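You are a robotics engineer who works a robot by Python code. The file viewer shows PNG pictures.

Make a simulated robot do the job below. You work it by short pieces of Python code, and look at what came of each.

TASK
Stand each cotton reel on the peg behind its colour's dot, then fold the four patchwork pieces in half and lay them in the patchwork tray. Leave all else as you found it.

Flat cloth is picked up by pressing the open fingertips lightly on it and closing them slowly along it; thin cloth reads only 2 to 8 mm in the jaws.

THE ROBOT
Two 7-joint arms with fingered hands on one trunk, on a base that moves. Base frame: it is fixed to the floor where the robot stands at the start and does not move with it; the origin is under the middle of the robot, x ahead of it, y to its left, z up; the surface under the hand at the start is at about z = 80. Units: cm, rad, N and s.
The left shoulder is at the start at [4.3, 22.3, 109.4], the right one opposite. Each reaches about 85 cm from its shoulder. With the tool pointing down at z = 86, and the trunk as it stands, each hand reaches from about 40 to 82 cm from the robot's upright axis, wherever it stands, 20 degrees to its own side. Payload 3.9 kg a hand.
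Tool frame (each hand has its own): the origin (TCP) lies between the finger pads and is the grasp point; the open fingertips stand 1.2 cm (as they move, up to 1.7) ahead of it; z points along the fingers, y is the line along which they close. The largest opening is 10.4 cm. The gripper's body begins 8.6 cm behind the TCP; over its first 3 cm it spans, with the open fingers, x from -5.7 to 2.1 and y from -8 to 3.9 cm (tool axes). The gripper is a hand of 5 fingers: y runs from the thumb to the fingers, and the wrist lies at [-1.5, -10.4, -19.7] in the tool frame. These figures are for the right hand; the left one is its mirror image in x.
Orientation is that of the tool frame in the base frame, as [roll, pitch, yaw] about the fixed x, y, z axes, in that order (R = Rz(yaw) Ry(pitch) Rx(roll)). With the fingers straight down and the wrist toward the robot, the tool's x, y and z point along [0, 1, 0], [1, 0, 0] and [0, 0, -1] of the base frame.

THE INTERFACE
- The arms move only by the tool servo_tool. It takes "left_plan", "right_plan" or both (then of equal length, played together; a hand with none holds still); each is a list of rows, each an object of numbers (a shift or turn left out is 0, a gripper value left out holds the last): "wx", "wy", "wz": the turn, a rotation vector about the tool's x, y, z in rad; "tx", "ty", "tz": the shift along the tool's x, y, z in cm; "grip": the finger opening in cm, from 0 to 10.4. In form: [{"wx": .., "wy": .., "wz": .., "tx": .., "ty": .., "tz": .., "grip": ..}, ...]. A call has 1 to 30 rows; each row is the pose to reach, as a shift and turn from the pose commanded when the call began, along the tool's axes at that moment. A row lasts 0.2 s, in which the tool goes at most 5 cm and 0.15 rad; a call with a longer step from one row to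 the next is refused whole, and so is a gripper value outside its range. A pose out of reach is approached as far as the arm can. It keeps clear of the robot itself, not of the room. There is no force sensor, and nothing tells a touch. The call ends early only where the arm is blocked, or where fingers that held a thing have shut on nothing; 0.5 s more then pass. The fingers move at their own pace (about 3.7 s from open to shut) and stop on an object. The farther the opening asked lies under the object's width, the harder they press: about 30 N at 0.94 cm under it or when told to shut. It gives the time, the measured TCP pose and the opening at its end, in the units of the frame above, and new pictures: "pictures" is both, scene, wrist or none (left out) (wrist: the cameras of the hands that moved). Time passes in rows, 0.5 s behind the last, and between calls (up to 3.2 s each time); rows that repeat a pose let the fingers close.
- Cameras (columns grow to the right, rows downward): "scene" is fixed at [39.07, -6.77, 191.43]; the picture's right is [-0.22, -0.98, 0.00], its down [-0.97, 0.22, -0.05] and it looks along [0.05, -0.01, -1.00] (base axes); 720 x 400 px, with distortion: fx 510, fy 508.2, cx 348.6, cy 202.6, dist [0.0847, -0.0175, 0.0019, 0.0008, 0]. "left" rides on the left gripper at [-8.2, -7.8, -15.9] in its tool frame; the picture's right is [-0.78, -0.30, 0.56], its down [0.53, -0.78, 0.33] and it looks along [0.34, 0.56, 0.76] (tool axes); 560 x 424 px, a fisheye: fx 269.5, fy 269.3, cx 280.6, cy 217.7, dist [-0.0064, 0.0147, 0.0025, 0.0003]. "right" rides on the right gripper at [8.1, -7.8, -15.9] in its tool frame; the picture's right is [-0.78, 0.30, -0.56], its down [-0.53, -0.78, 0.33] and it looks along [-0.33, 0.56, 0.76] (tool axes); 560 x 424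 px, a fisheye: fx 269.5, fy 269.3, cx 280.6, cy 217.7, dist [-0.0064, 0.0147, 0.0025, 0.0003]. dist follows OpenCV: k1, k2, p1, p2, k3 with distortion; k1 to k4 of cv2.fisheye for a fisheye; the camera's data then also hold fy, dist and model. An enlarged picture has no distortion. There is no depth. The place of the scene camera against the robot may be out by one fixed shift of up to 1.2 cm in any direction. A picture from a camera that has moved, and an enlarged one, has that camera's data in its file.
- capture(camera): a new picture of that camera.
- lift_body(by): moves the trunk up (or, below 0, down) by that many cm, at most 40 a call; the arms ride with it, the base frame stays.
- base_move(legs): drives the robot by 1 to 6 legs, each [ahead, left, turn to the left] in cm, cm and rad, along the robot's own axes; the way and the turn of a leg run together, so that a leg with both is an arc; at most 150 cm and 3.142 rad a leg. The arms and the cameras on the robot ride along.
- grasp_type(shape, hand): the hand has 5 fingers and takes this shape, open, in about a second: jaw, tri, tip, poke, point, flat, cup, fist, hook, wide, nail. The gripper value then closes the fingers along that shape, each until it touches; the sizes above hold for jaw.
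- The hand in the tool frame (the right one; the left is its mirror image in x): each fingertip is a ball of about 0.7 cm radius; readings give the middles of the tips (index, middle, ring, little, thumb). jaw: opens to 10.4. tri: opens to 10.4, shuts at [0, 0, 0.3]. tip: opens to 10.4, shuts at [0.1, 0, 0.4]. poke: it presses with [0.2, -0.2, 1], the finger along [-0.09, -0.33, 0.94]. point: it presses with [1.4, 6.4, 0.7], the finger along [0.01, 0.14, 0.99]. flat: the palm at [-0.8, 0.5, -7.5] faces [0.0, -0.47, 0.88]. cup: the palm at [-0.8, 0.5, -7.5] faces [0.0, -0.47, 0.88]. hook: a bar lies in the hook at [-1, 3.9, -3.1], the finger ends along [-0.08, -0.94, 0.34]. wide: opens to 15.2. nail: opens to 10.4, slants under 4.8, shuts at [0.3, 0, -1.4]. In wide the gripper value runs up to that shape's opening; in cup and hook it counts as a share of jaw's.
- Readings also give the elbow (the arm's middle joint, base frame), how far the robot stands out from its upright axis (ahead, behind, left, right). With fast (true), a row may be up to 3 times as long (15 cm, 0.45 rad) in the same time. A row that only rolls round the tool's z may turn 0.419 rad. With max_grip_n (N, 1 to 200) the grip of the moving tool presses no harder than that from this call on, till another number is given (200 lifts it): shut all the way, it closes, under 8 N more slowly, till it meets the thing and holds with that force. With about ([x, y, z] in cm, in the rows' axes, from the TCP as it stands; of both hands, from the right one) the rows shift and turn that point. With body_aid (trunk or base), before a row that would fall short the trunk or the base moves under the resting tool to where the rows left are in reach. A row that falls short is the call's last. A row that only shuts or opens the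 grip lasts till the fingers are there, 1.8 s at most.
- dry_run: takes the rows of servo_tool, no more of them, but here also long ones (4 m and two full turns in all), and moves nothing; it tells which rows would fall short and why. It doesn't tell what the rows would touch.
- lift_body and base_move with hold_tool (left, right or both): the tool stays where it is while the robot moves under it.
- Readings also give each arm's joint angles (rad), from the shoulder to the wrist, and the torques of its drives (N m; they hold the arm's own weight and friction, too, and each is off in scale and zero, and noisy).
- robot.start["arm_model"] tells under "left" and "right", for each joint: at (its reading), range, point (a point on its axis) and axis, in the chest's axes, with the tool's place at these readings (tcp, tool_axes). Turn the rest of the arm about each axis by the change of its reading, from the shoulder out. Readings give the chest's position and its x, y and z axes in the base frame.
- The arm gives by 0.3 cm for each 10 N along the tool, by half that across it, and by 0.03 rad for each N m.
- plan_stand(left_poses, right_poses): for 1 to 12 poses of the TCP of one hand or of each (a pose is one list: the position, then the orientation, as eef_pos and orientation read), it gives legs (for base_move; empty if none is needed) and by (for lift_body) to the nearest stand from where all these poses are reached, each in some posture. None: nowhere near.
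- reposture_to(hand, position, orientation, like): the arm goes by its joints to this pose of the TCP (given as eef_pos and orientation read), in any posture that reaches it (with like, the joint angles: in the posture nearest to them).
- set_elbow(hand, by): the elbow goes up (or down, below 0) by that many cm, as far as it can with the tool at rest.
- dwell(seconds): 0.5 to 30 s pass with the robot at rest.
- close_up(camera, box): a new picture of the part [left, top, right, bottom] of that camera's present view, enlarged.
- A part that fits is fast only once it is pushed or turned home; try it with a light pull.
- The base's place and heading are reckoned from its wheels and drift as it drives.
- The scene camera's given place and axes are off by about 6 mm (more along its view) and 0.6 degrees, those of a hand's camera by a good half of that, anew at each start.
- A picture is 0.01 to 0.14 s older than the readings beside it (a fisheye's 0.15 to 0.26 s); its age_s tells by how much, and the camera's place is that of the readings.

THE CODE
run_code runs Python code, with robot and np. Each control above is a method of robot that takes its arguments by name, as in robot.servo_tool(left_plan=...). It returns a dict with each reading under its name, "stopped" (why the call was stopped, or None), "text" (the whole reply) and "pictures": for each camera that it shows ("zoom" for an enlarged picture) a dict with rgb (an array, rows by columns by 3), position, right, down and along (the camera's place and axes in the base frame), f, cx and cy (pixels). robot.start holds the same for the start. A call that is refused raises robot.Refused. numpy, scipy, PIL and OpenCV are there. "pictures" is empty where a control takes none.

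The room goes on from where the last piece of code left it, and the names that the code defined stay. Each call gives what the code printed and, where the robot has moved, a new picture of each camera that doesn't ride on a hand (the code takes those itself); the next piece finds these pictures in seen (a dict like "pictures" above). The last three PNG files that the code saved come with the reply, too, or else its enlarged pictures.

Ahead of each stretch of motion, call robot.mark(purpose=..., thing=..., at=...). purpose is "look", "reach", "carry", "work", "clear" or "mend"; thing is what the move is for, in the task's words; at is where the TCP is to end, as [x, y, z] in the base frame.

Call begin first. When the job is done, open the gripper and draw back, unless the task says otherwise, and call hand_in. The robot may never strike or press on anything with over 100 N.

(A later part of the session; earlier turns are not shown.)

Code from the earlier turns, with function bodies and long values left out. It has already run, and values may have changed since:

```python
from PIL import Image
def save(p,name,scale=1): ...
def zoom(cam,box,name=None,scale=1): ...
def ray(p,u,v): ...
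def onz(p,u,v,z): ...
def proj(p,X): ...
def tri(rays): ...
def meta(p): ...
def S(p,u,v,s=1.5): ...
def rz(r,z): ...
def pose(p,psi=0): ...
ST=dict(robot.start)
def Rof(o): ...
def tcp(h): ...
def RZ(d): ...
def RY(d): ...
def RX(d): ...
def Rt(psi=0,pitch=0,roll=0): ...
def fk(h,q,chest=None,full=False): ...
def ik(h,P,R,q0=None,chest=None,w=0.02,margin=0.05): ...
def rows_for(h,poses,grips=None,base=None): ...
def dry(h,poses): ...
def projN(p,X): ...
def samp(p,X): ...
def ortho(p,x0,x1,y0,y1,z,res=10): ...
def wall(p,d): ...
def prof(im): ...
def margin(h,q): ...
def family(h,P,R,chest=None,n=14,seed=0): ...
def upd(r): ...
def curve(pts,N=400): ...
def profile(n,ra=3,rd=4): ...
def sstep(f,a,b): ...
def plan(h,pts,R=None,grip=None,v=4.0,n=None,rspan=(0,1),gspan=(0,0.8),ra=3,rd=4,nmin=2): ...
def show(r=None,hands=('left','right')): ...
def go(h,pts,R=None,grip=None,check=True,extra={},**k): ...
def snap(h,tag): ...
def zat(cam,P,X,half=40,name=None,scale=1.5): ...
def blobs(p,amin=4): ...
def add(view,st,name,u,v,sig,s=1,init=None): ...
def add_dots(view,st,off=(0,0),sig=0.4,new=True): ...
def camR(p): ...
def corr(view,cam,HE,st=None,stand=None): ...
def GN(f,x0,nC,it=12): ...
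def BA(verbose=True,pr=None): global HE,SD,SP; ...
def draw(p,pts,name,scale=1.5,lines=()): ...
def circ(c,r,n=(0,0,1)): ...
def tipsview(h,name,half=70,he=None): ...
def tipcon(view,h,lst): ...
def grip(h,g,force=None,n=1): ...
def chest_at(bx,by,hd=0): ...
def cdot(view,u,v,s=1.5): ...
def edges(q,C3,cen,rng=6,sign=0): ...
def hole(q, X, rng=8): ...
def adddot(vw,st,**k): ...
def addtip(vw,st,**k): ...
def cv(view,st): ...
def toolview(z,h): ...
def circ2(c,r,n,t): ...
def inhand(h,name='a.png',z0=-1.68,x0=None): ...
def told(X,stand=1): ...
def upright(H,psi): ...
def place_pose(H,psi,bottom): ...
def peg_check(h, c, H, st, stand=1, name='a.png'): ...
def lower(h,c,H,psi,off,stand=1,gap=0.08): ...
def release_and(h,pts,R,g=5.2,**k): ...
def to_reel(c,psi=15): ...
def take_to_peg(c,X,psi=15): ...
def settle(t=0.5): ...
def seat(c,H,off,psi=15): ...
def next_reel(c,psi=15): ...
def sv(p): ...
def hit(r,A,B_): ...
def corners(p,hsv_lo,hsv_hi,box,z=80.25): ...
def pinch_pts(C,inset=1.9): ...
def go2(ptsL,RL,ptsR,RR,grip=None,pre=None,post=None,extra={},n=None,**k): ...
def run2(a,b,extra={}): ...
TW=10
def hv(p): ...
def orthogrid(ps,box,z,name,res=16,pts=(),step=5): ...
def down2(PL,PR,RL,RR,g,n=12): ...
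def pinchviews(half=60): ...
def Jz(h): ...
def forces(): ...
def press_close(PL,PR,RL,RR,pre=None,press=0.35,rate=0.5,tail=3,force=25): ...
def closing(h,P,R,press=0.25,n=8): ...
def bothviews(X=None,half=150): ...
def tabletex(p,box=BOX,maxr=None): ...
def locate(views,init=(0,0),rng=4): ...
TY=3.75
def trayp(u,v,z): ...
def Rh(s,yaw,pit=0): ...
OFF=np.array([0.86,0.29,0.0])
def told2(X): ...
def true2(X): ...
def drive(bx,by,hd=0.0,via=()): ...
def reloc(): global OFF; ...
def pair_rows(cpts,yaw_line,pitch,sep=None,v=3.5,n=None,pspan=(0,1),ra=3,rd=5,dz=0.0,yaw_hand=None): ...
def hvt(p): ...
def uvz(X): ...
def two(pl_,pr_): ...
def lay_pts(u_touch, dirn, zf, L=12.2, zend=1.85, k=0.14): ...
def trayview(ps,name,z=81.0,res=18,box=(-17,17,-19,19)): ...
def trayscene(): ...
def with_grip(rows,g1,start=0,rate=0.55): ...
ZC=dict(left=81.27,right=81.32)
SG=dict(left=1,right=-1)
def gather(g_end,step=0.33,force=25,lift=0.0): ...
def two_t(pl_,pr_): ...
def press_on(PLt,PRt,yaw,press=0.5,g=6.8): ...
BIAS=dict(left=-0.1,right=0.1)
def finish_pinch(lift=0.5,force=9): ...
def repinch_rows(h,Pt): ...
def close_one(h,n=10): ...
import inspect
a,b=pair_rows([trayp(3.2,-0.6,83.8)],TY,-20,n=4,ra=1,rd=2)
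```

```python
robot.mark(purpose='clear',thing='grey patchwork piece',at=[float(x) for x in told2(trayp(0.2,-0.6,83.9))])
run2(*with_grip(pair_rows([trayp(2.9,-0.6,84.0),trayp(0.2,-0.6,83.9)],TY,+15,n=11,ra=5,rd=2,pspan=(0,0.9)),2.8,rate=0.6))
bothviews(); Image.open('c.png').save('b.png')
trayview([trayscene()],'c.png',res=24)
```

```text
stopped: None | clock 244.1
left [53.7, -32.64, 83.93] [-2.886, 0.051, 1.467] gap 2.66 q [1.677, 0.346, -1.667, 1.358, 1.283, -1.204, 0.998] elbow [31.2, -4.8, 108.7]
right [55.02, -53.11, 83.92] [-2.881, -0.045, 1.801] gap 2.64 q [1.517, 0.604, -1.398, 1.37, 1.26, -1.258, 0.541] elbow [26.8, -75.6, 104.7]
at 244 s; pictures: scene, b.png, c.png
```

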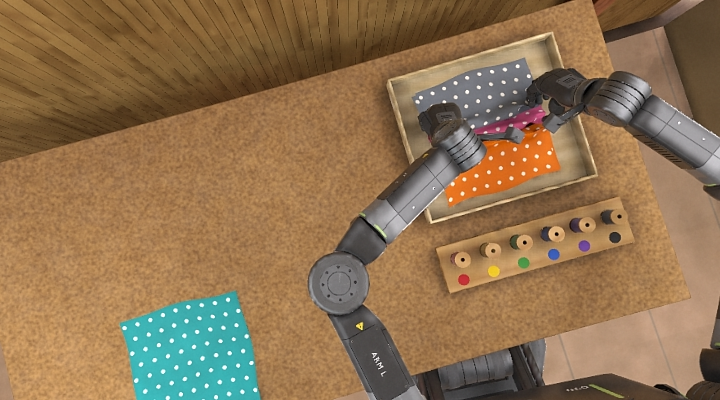

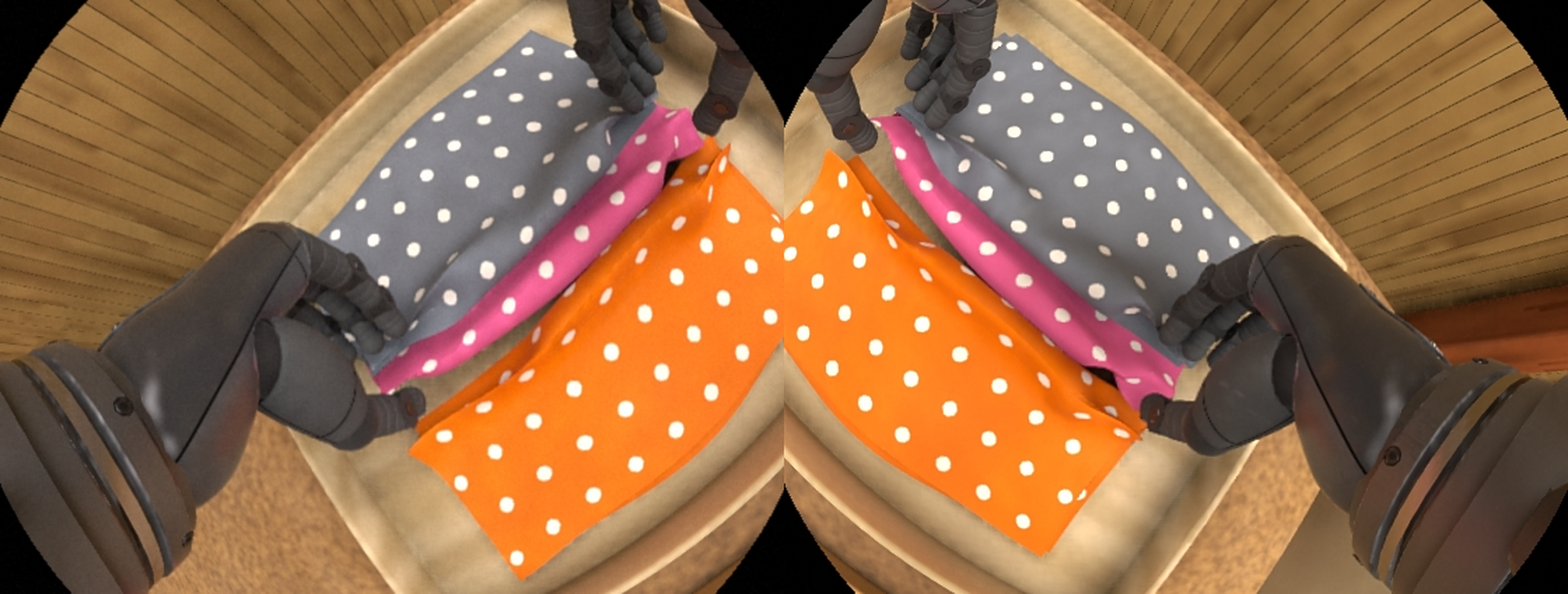

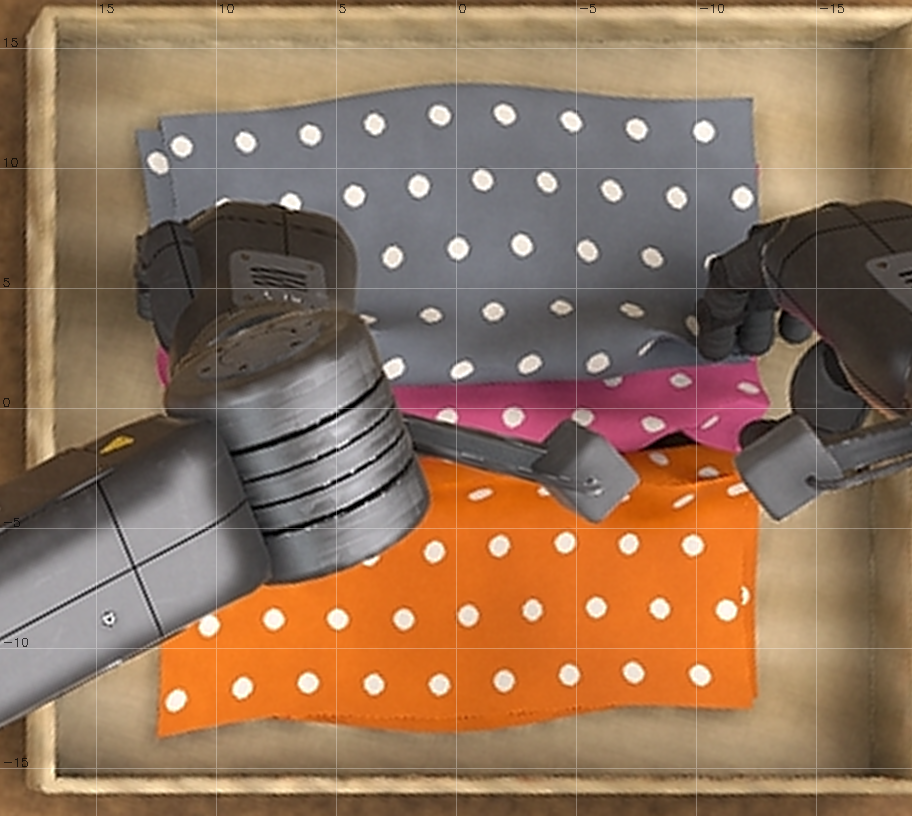

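```python
c0=true2((tcp('left')[0]+tcp('right')[0])/2)
robot.mark(purpose='reach',thing='teal patchwork piece',at=[float(x) for x in told2([20.5,30.2,89])])
r=run2(*with_grip(pair_rows([c0+[0,0,8],np.array([53,-28,92.5]),np.array([51.2,-12.4,89])],2.0,0,sep=21.1,pspan=(0.1,0.8),v=4),5.5,start=3))
if r is not None and not r['stopped']:
    drive(-35,7.8)
    vs=reloc(); print(OFF)
    print(true2(tcp('left')[0]),true2(tcp('right')[0]))
    trayview([trayscene()],'a.png',res=24)
```

```text
stopped: None | clock 247.8
left [50.37, -2.8, 89.07] [-3.14, -0.004, 1.435] gap 5.38 q [1.735, 1.178, -1.642, 1.785, 1.239, -0.981, 0.586] elbow [14.2, 15.6, 109.9]
right [51.05, -23.88, 88.86] [-3.14, 0.007, 1.784] gap 5.34 q [1.602, -0.005, -1.478, 1.342, 0.881, -1.367, 1.157] elbow [31.8, -56.5, 106.8]
legs [[-31.012608533205732, 42.46980266379476, 0.0]]
stopped: None | clock 251.0
left [20.0, 40.74, 88.99] [-3.138, -0.003, 1.431] gap 5.38 q [1.735, 1.175, -1.644, 1.785, 1.237, -0.983, 0.59] elbow [-16.2, 59.4, 109.9]
right [20.68, 19.65, 88.79] [-3.14, 0.003, 1.78] gap 5.34 q [1.602, -0.002, -1.478, 1.342, 0.881, -1.365, 1.155] elbow [1.2, -12.8, 106.8]
[-35.63, 7.81, -0.001] [-34.87, 8.0, 109.71]
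stand offset [0.67 0.26 0.1 ] ncc 0.5 n 33213
[0.67 0.26 0.1 ]
[20.55 40.98 88.99] [21.27 19.89 88.79]
at 251 s; pictures: scene, c.png, a.png
```

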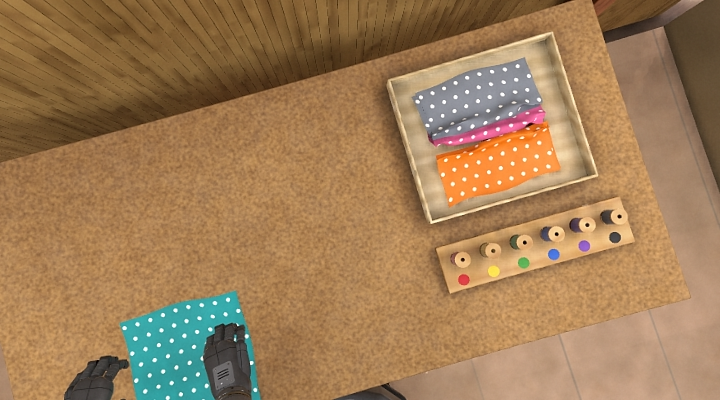

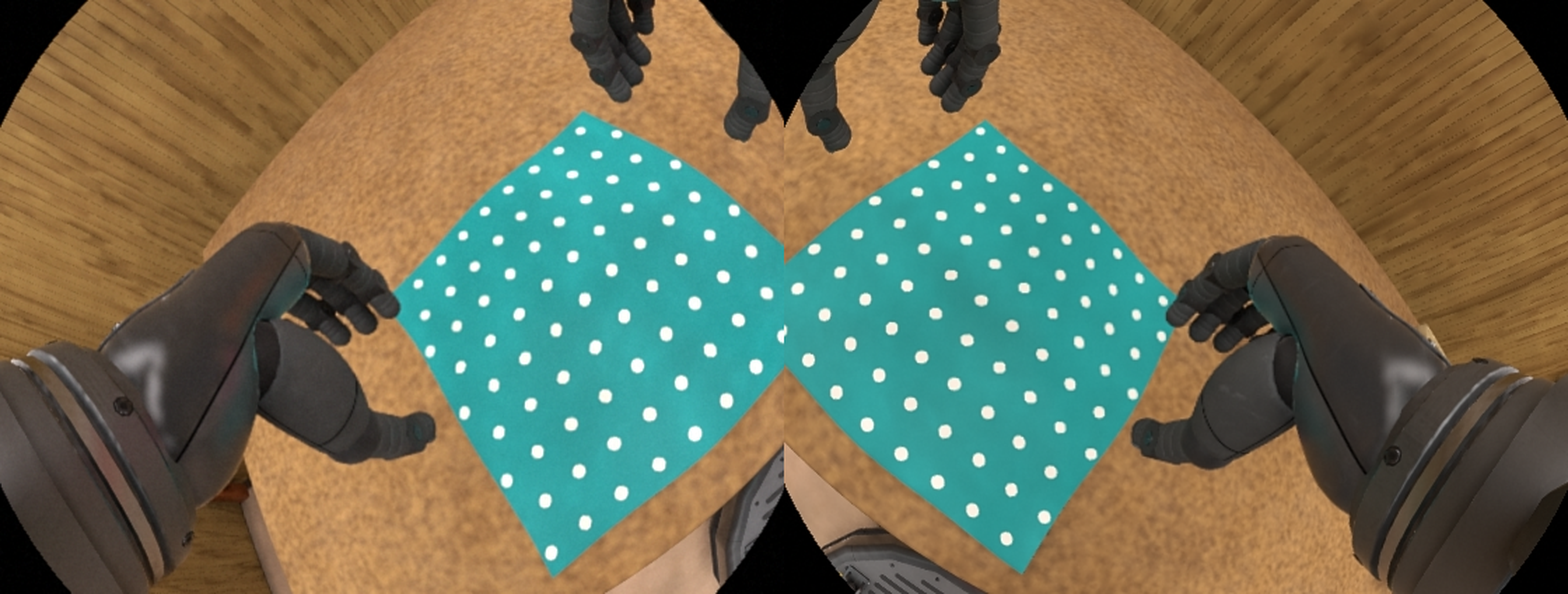

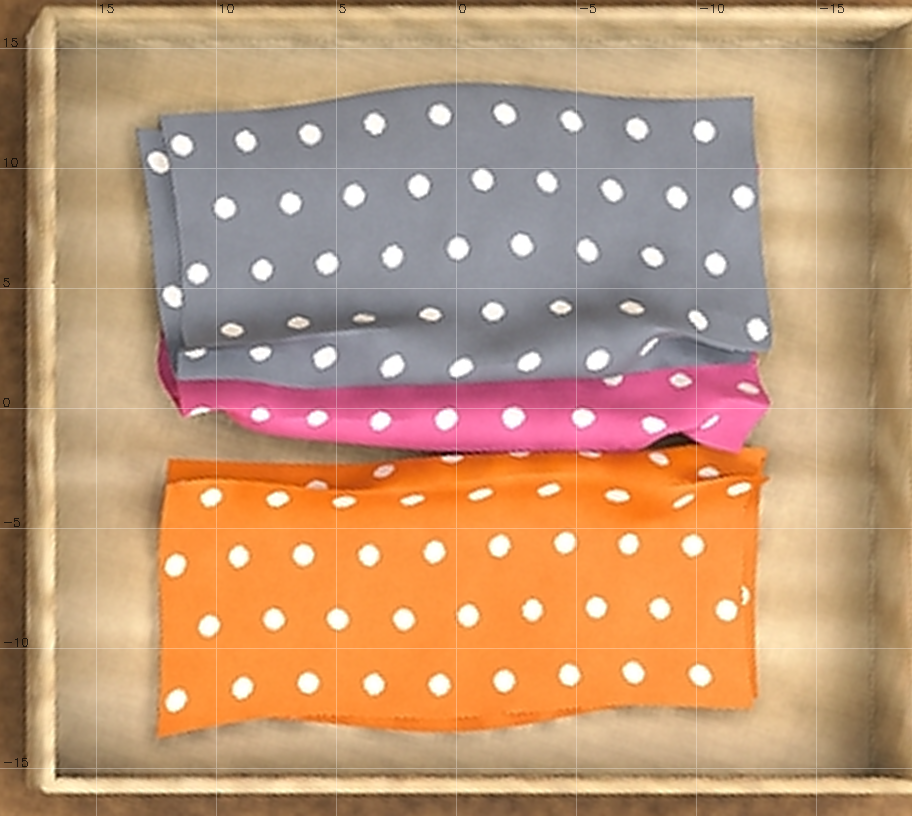

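```python
print(BIAS,ZC,TW)
vs=[snap(h,'teal') for h in ('left','right')]
orthogrid([hvt(v) for v in vs],(3,36,14,47),80.2,'c.png',pts=[(19.4,40.7),(20.1,19.5)])
```

```text
{'left': -0.1, 'right': 0.1} {'left': 81.27, 'right': 81.32} 10
at 251 s; pictures: c.png
```

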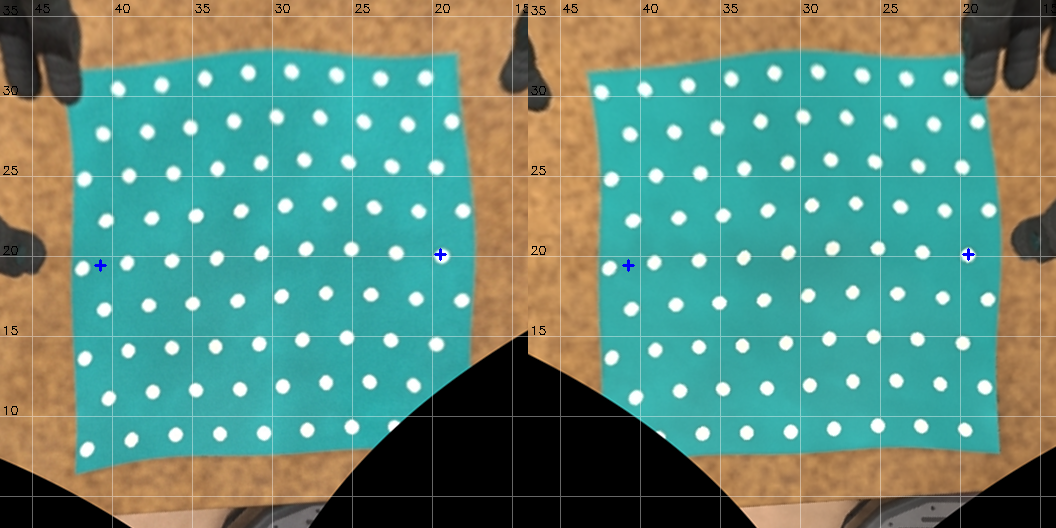

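```python
PL=np.array([20.0,40.4]); PR=np.array([20.8,19.6]); YAW=2.2
T0={h:np.array(ST[h+'_joint torques']) for h in SG}
robot.mark(purpose='reach',thing='teal patchwork piece',at=[float(x) for x in told2([20.4,30.0,80.8])])
r=press_on(PL,PR,YAW,press=0.5,g=6.5)
forces()
pinchviews()
```

```text
stopped: None | clock 252.9
left [19.35, 40.31, 81.24] [3.131, -0.002, 1.433] gap 6.38 q [1.564, 1.161, -1.679, 1.784, 1.056, -0.82, 0.709] elbow [-15.9, 59.3, 107.3]
right [20.1, 19.51, 81.24] [3.138, 0.005, 1.782] gap 6.5 q [1.482, 0.005, -1.564, 1.333, 0.766, -1.267, 1.216] elbow [0.7, -13.0, 102.7]
left dT [-3.81  0.33 -2.56  0.1   0.27 -0.42 -0.07] J [ 0.5   0.01  0.42  0.03 -0.04  0.09  0.01] F wrist 5.1 [[-0.57, 3.86, 0.36], [1.1, 3.92, 0.42]] [-0.02, -4.08, 0.27]
right dT [-3.99  0.17 -2.36 -0.52  0.39 -0.15 -0.08] J [ 0.51 -0.07  0.34  0.07 -0.09  0.05  0.01] F wrist 4.2 [[0.54, 3.89, 0.41], [-1.09, 3.87, 0.44]] [0.04, -4.1, 0.27]
at 253 s; pictures: scene, a.png, b.png
```

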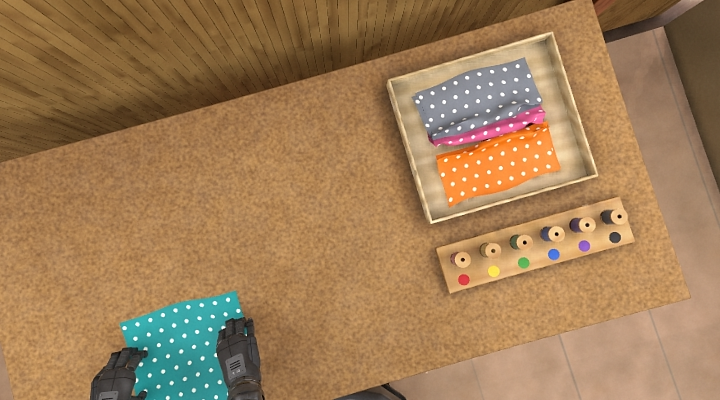

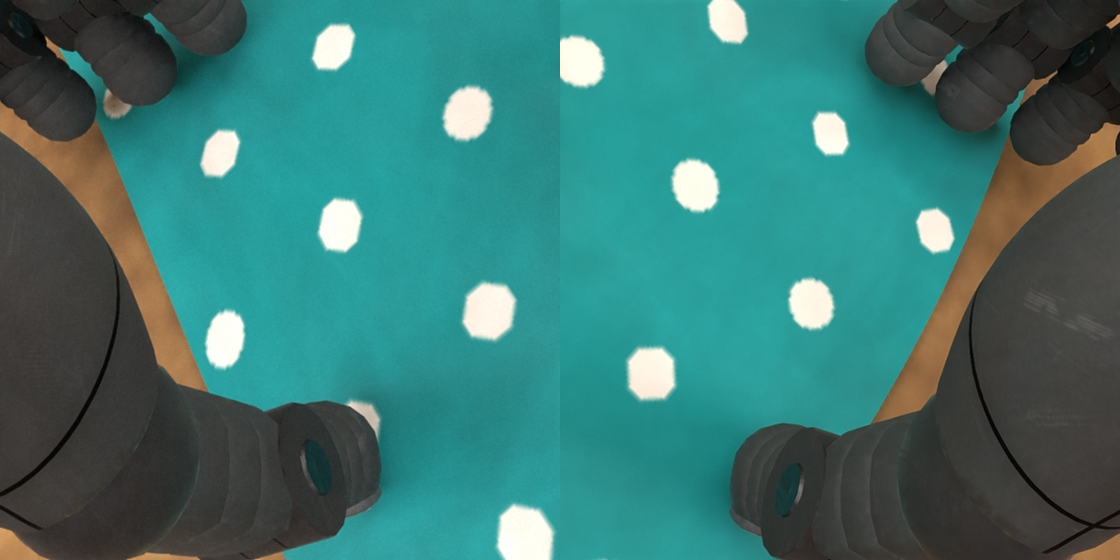

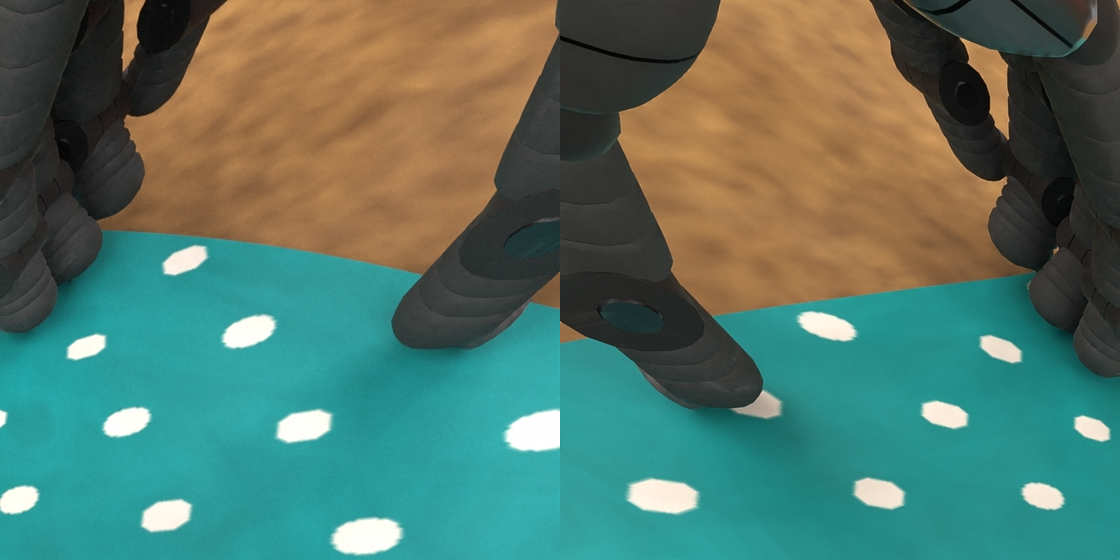

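```python
robot.mark(purpose='work',thing='teal patchwork piece',at=[float(x) for x in told2([20.4,30.0,81.2])])
r=gather(3.6)
forces()
pinchviews()
```

```text
stopped: None | clock 259.0
left [19.56, 40.2, 81.22] [3.128, 0.0, 1.429] gap 3.95 q [1.564, 1.159, -1.677, 1.78, 1.056, -0.817, 0.707] elbow [-15.8, 59.2, 107.2]
right [20.17, 19.55, 81.2] [3.138, 0.002, 1.782] gap 3.51 q [1.482, 0.005, -1.562, 1.333, 0.766, -1.264, 1.216] elbow [0.7, -13.0, 102.7]
left dT [-3.76  1.55 -3.23  0.34  0.5  -1.31 -0.08] J [ 0.5   0.01  0.42  0.03 -0.04  0.09  0.01] F wrist 14.4 [[-0.53, 2.59, 0.29], [1.07, 2.78, 0.39]] [-0.02, -2.44, 0.23]
right dT [-3.94  0.87 -2.5   0.3   0.66 -0.38 -0.04] J [ 0.51 -0.07  0.34  0.07 -0.09  0.05  0.01] F wrist 7.6 [[0.6, 2.51, 0.46], [-1.07, 2.43, 0.37]] [0.0, -1.99, 0.1]
at 259 s; pictures: scene, a.png, b.png
```

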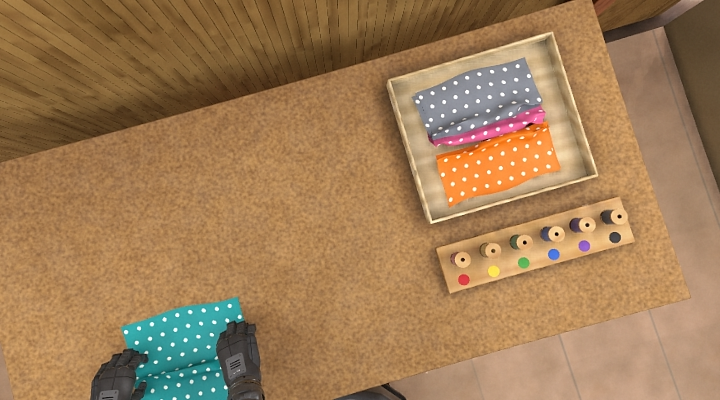

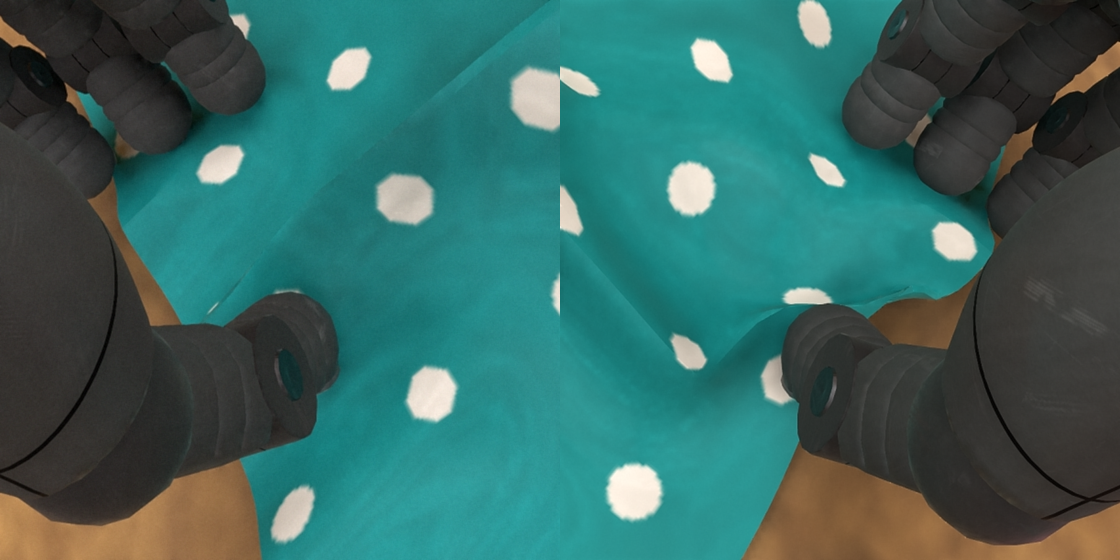

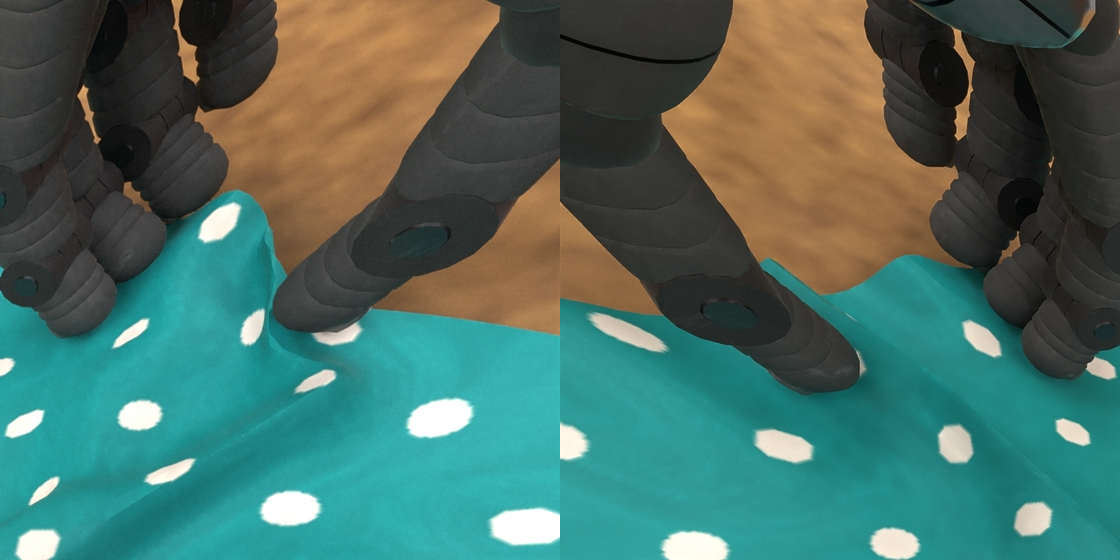

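```python
out={}
for h in SG:
    g=ST[h+'_finger_gap']; n=5; gs=np.linspace(g,2.2,n+1)[1:]
    out[h]=[dict(ty=-float((g-x)*0.45),grip=float(x)) for x in gs]
r=upd(robot.servo_tool(left_plan=out['left'],right_plan=out['right'],max_grip_n=25)); show(r)
forces()
pinchviews()
```

```text
stopped: None | clock 260.6
left [18.73, 40.34, 81.25] [3.128, 0.0, 1.431] gap 1.96 q [1.56, 1.18, -1.676, 1.81, 1.044, -0.82, 0.717] elbow [-16.5, 59.5, 107.3]
right [19.64, 19.5, 81.2] [3.135, 0.0, 1.784] gap 1.92 q [1.478, 0.016, -1.564, 1.361, 0.756, -1.272, 1.232] elbow [0.6, -13.3, 102.5]
left dT [-4.42  0.9  -3.75 -0.71  0.48 -1.28 -0.09] J [ 0.49  0.01  0.42  0.03 -0.04  0.09  0.01] F wrist 14.0 [[-0.63, 1.77, 0.32], [1.13, 1.8, 0.39]] [0.04, -1.39, 0.2]
right dT [-4.55  0.97 -2.57 -0.21  1.1  -0.81 -0.19] J [ 0.51 -0.07  0.34  0.07 -0.09  0.05  0.01] F wrist 13.5 [[0.56, 1.81, 0.36], [-1.08, 1.61, 0.26]] [0.08, -1.12, 0.12]
at 261 s; pictures: scene, a.png, b.png
```

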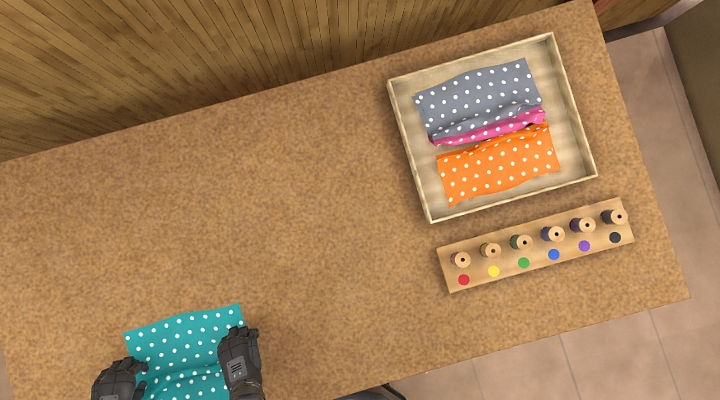

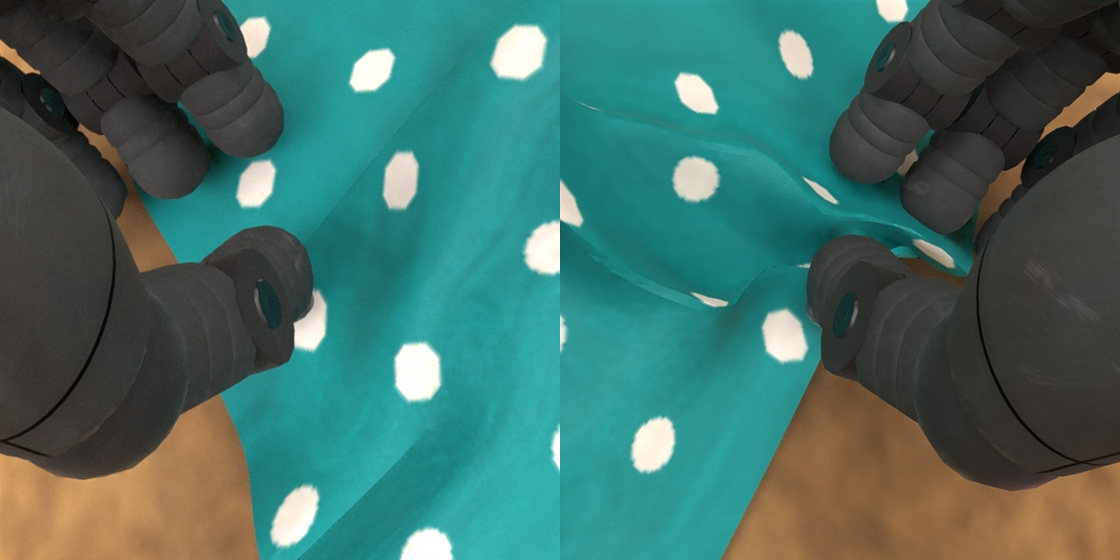

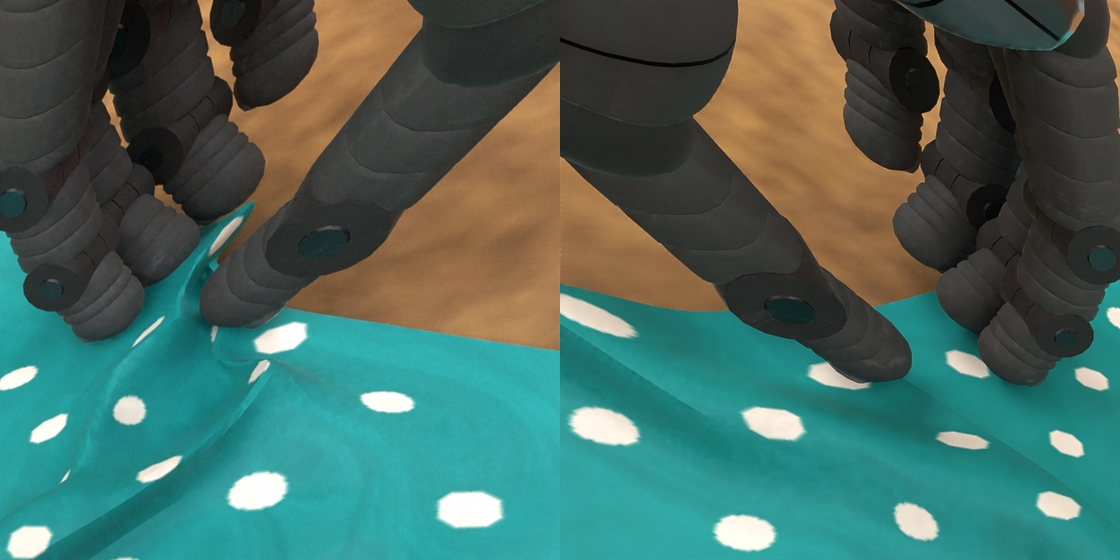

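```python
vs=[snap(h,'teal') for h in ('left','right')]
orthogrid([hvt(v) for v in vs],(3,36,14,47),80.3,'a.png')
bothviews()
P=robot.capture(camera='right')['pictures']['right']; z=zat('right',P,tcp('left')[0]-[0,4,0.5],80); Image.fromarray(z['rgb']).resize((1000,1000),Image.LANCZOS).save('b.png')
```

```text
at 261 s; pictures: a.png, c.png, b.png
```

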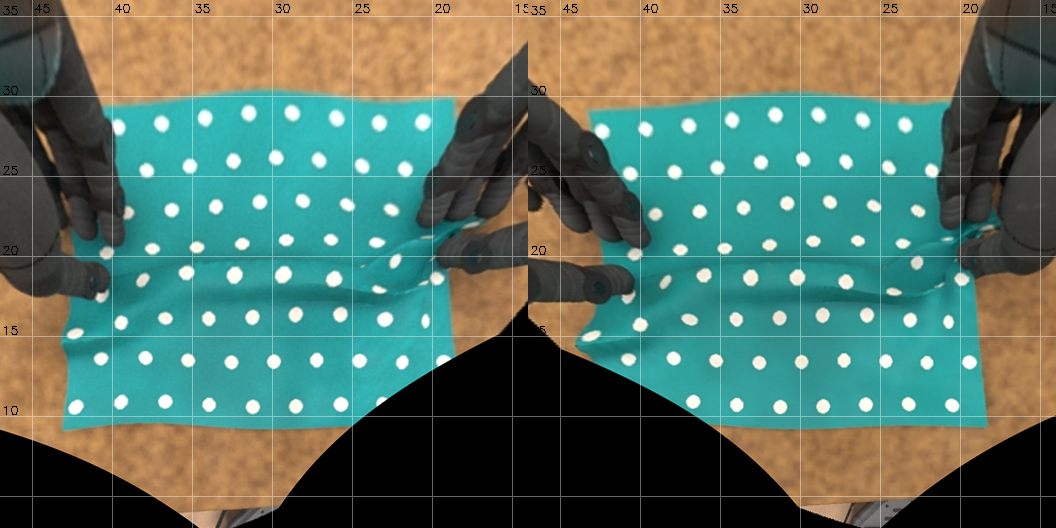

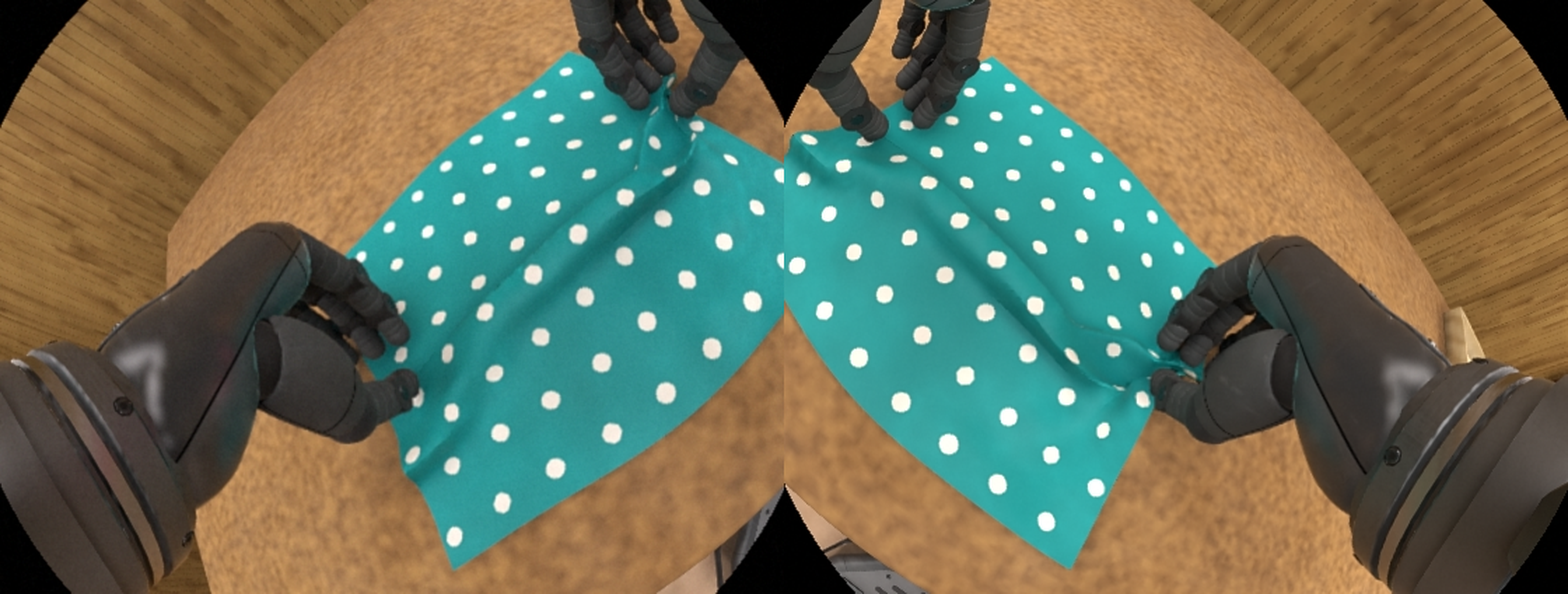

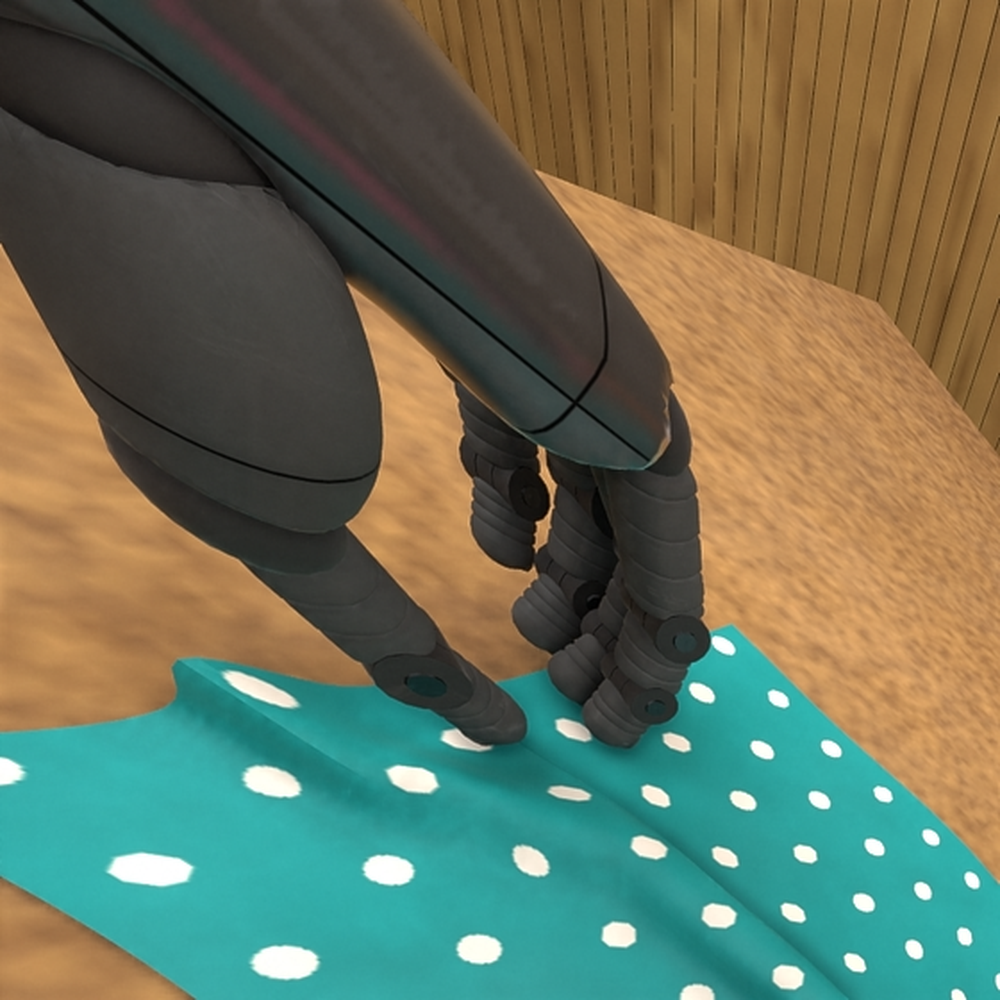

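```python
robot.mark(purpose='mend',thing='teal patchwork piece',at=[float(x) for x in tcp('left')[0]+[0,0,2.6]])
rr=[dict(tz=-0.45*min(1,(i+1)/2)-0.002*i,grip=0.0) for i in range(7)]
gl=ST['left_finger_gap']
zs=[0.2,0.35,0.6,1.3,2.2,2.9,3.1]
rl=[dict(tz=-z,grip=float(min(4.5,gl+0.5*(i+1)))) for i,z in enumerate(zs)]
r=upd(robot.servo_tool(left_plan=rl,right_plan=rr,max_grip_n=9)); show(r)
print(ST['right_fingertips'])
vs=[snap(h,'teal') for h in ('left','right')]
orthogrid([hvt(v) for v in vs],(3,36,14,47),80.3,'c.png')
pinchviews()
```

```text
stopped: None | clock 262.6
left [18.56, 40.43, 83.88] [3.136, -0.002, 1.433] gap 4.64 q [1.634, 1.194, -1.684, 1.833, 1.107, -0.874, 0.689] elbow [-16.8, 59.7, 108.4]
right [19.54, 19.38, 81.36] [-3.14, 0.003, 1.782] gap 1.35 q [1.478, 0.017, -1.56, 1.365, 0.764, -1.283, 1.229] elbow [0.6, -13.4, 102.7]
[[0.56, 1.1, 0.27], [-1.12, 1.17, 0.28], [-2.75, 0.87, 0.1], [-4.3, 1.19, -1.14], [0.08, -0.39, -0.01]]
at 263 s; pictures: scene, c.png, a.png, b.png
```

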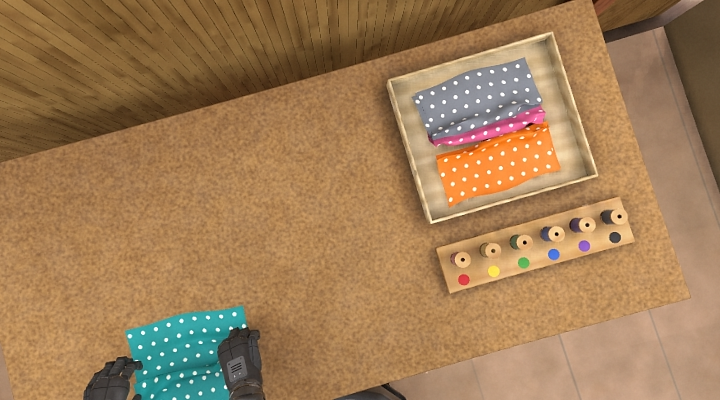

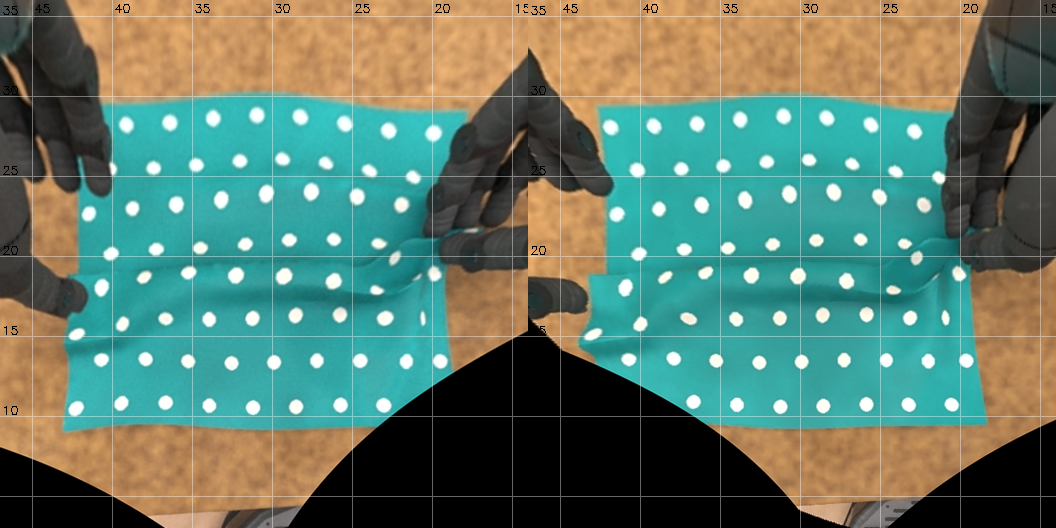

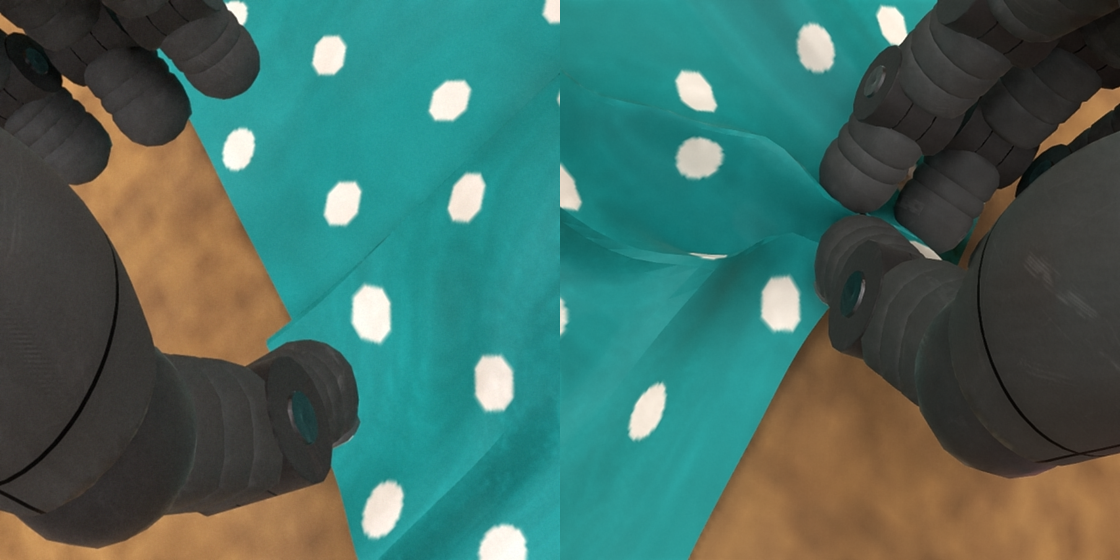

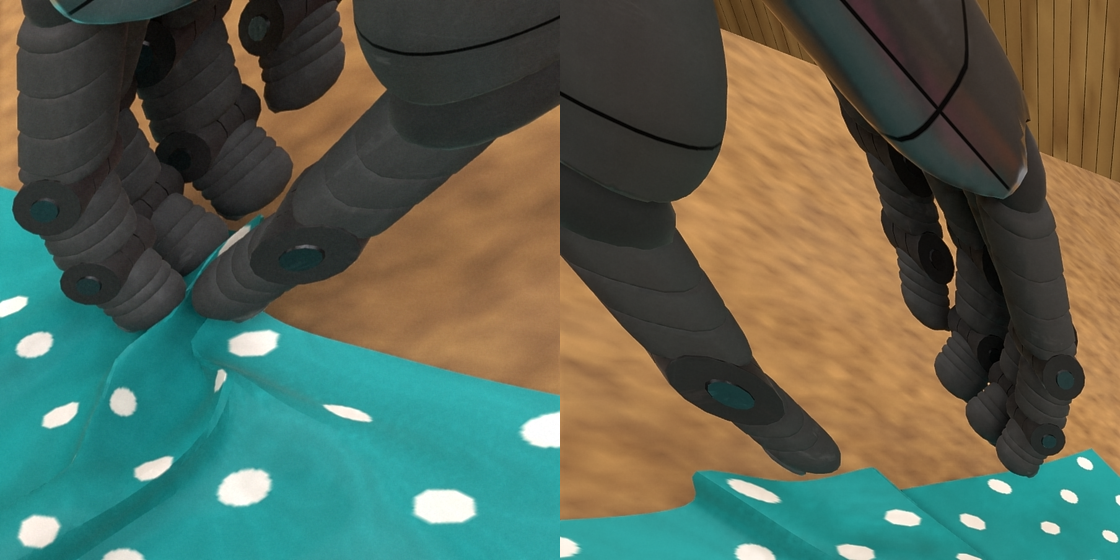

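```python
robot.mark(purpose='work',thing='teal patchwork piece',at=[float(x) for x in tcp('right')[0]+[0,0,5]])
zs=[0.002,0.004,0.1,0.4,0.9,1.6,2.4,3.2,4.0,4.6,5.0]
rr=[dict(tz=-z,grip=0.0) for z in zs]
r=upd(robot.servo_tool(right_plan=rr,max_grip_n=9)); show(r)
print(ST['right_fingertips'])
vs=[snap(h,'teal') for h in ('left','right')]
orthogrid([hvt(v) for v in vs],(3,36,14,47),80.3,'a.png')
bothviews()
```

```text
stopped: None | clock 265.2
left [18.56, 40.42, 83.86] [3.136, 0.0, 1.433] gap 4.64 q [1.632, 1.194, -1.684, 1.831, 1.107, -0.874, 0.689] elbow [-16.8, 59.7, 108.4]
right [19.48, 19.43, 86.34] [-3.14, 0.003, 1.782] gap 0.67 q [1.546, 0.019, -1.492, 1.396, 0.827, -1.361, 1.192] elbow [1.0, -13.5, 105.0]
[[0.65, 1.12, 0.31], [-1.08, 0.86, 0.24], [-2.74, 0.62, 0.02], [-4.2, 0.85, -1.19], [0.16, -0.3, 0.08]]
at 265 s; pictures: scene, a.png, c.png
```

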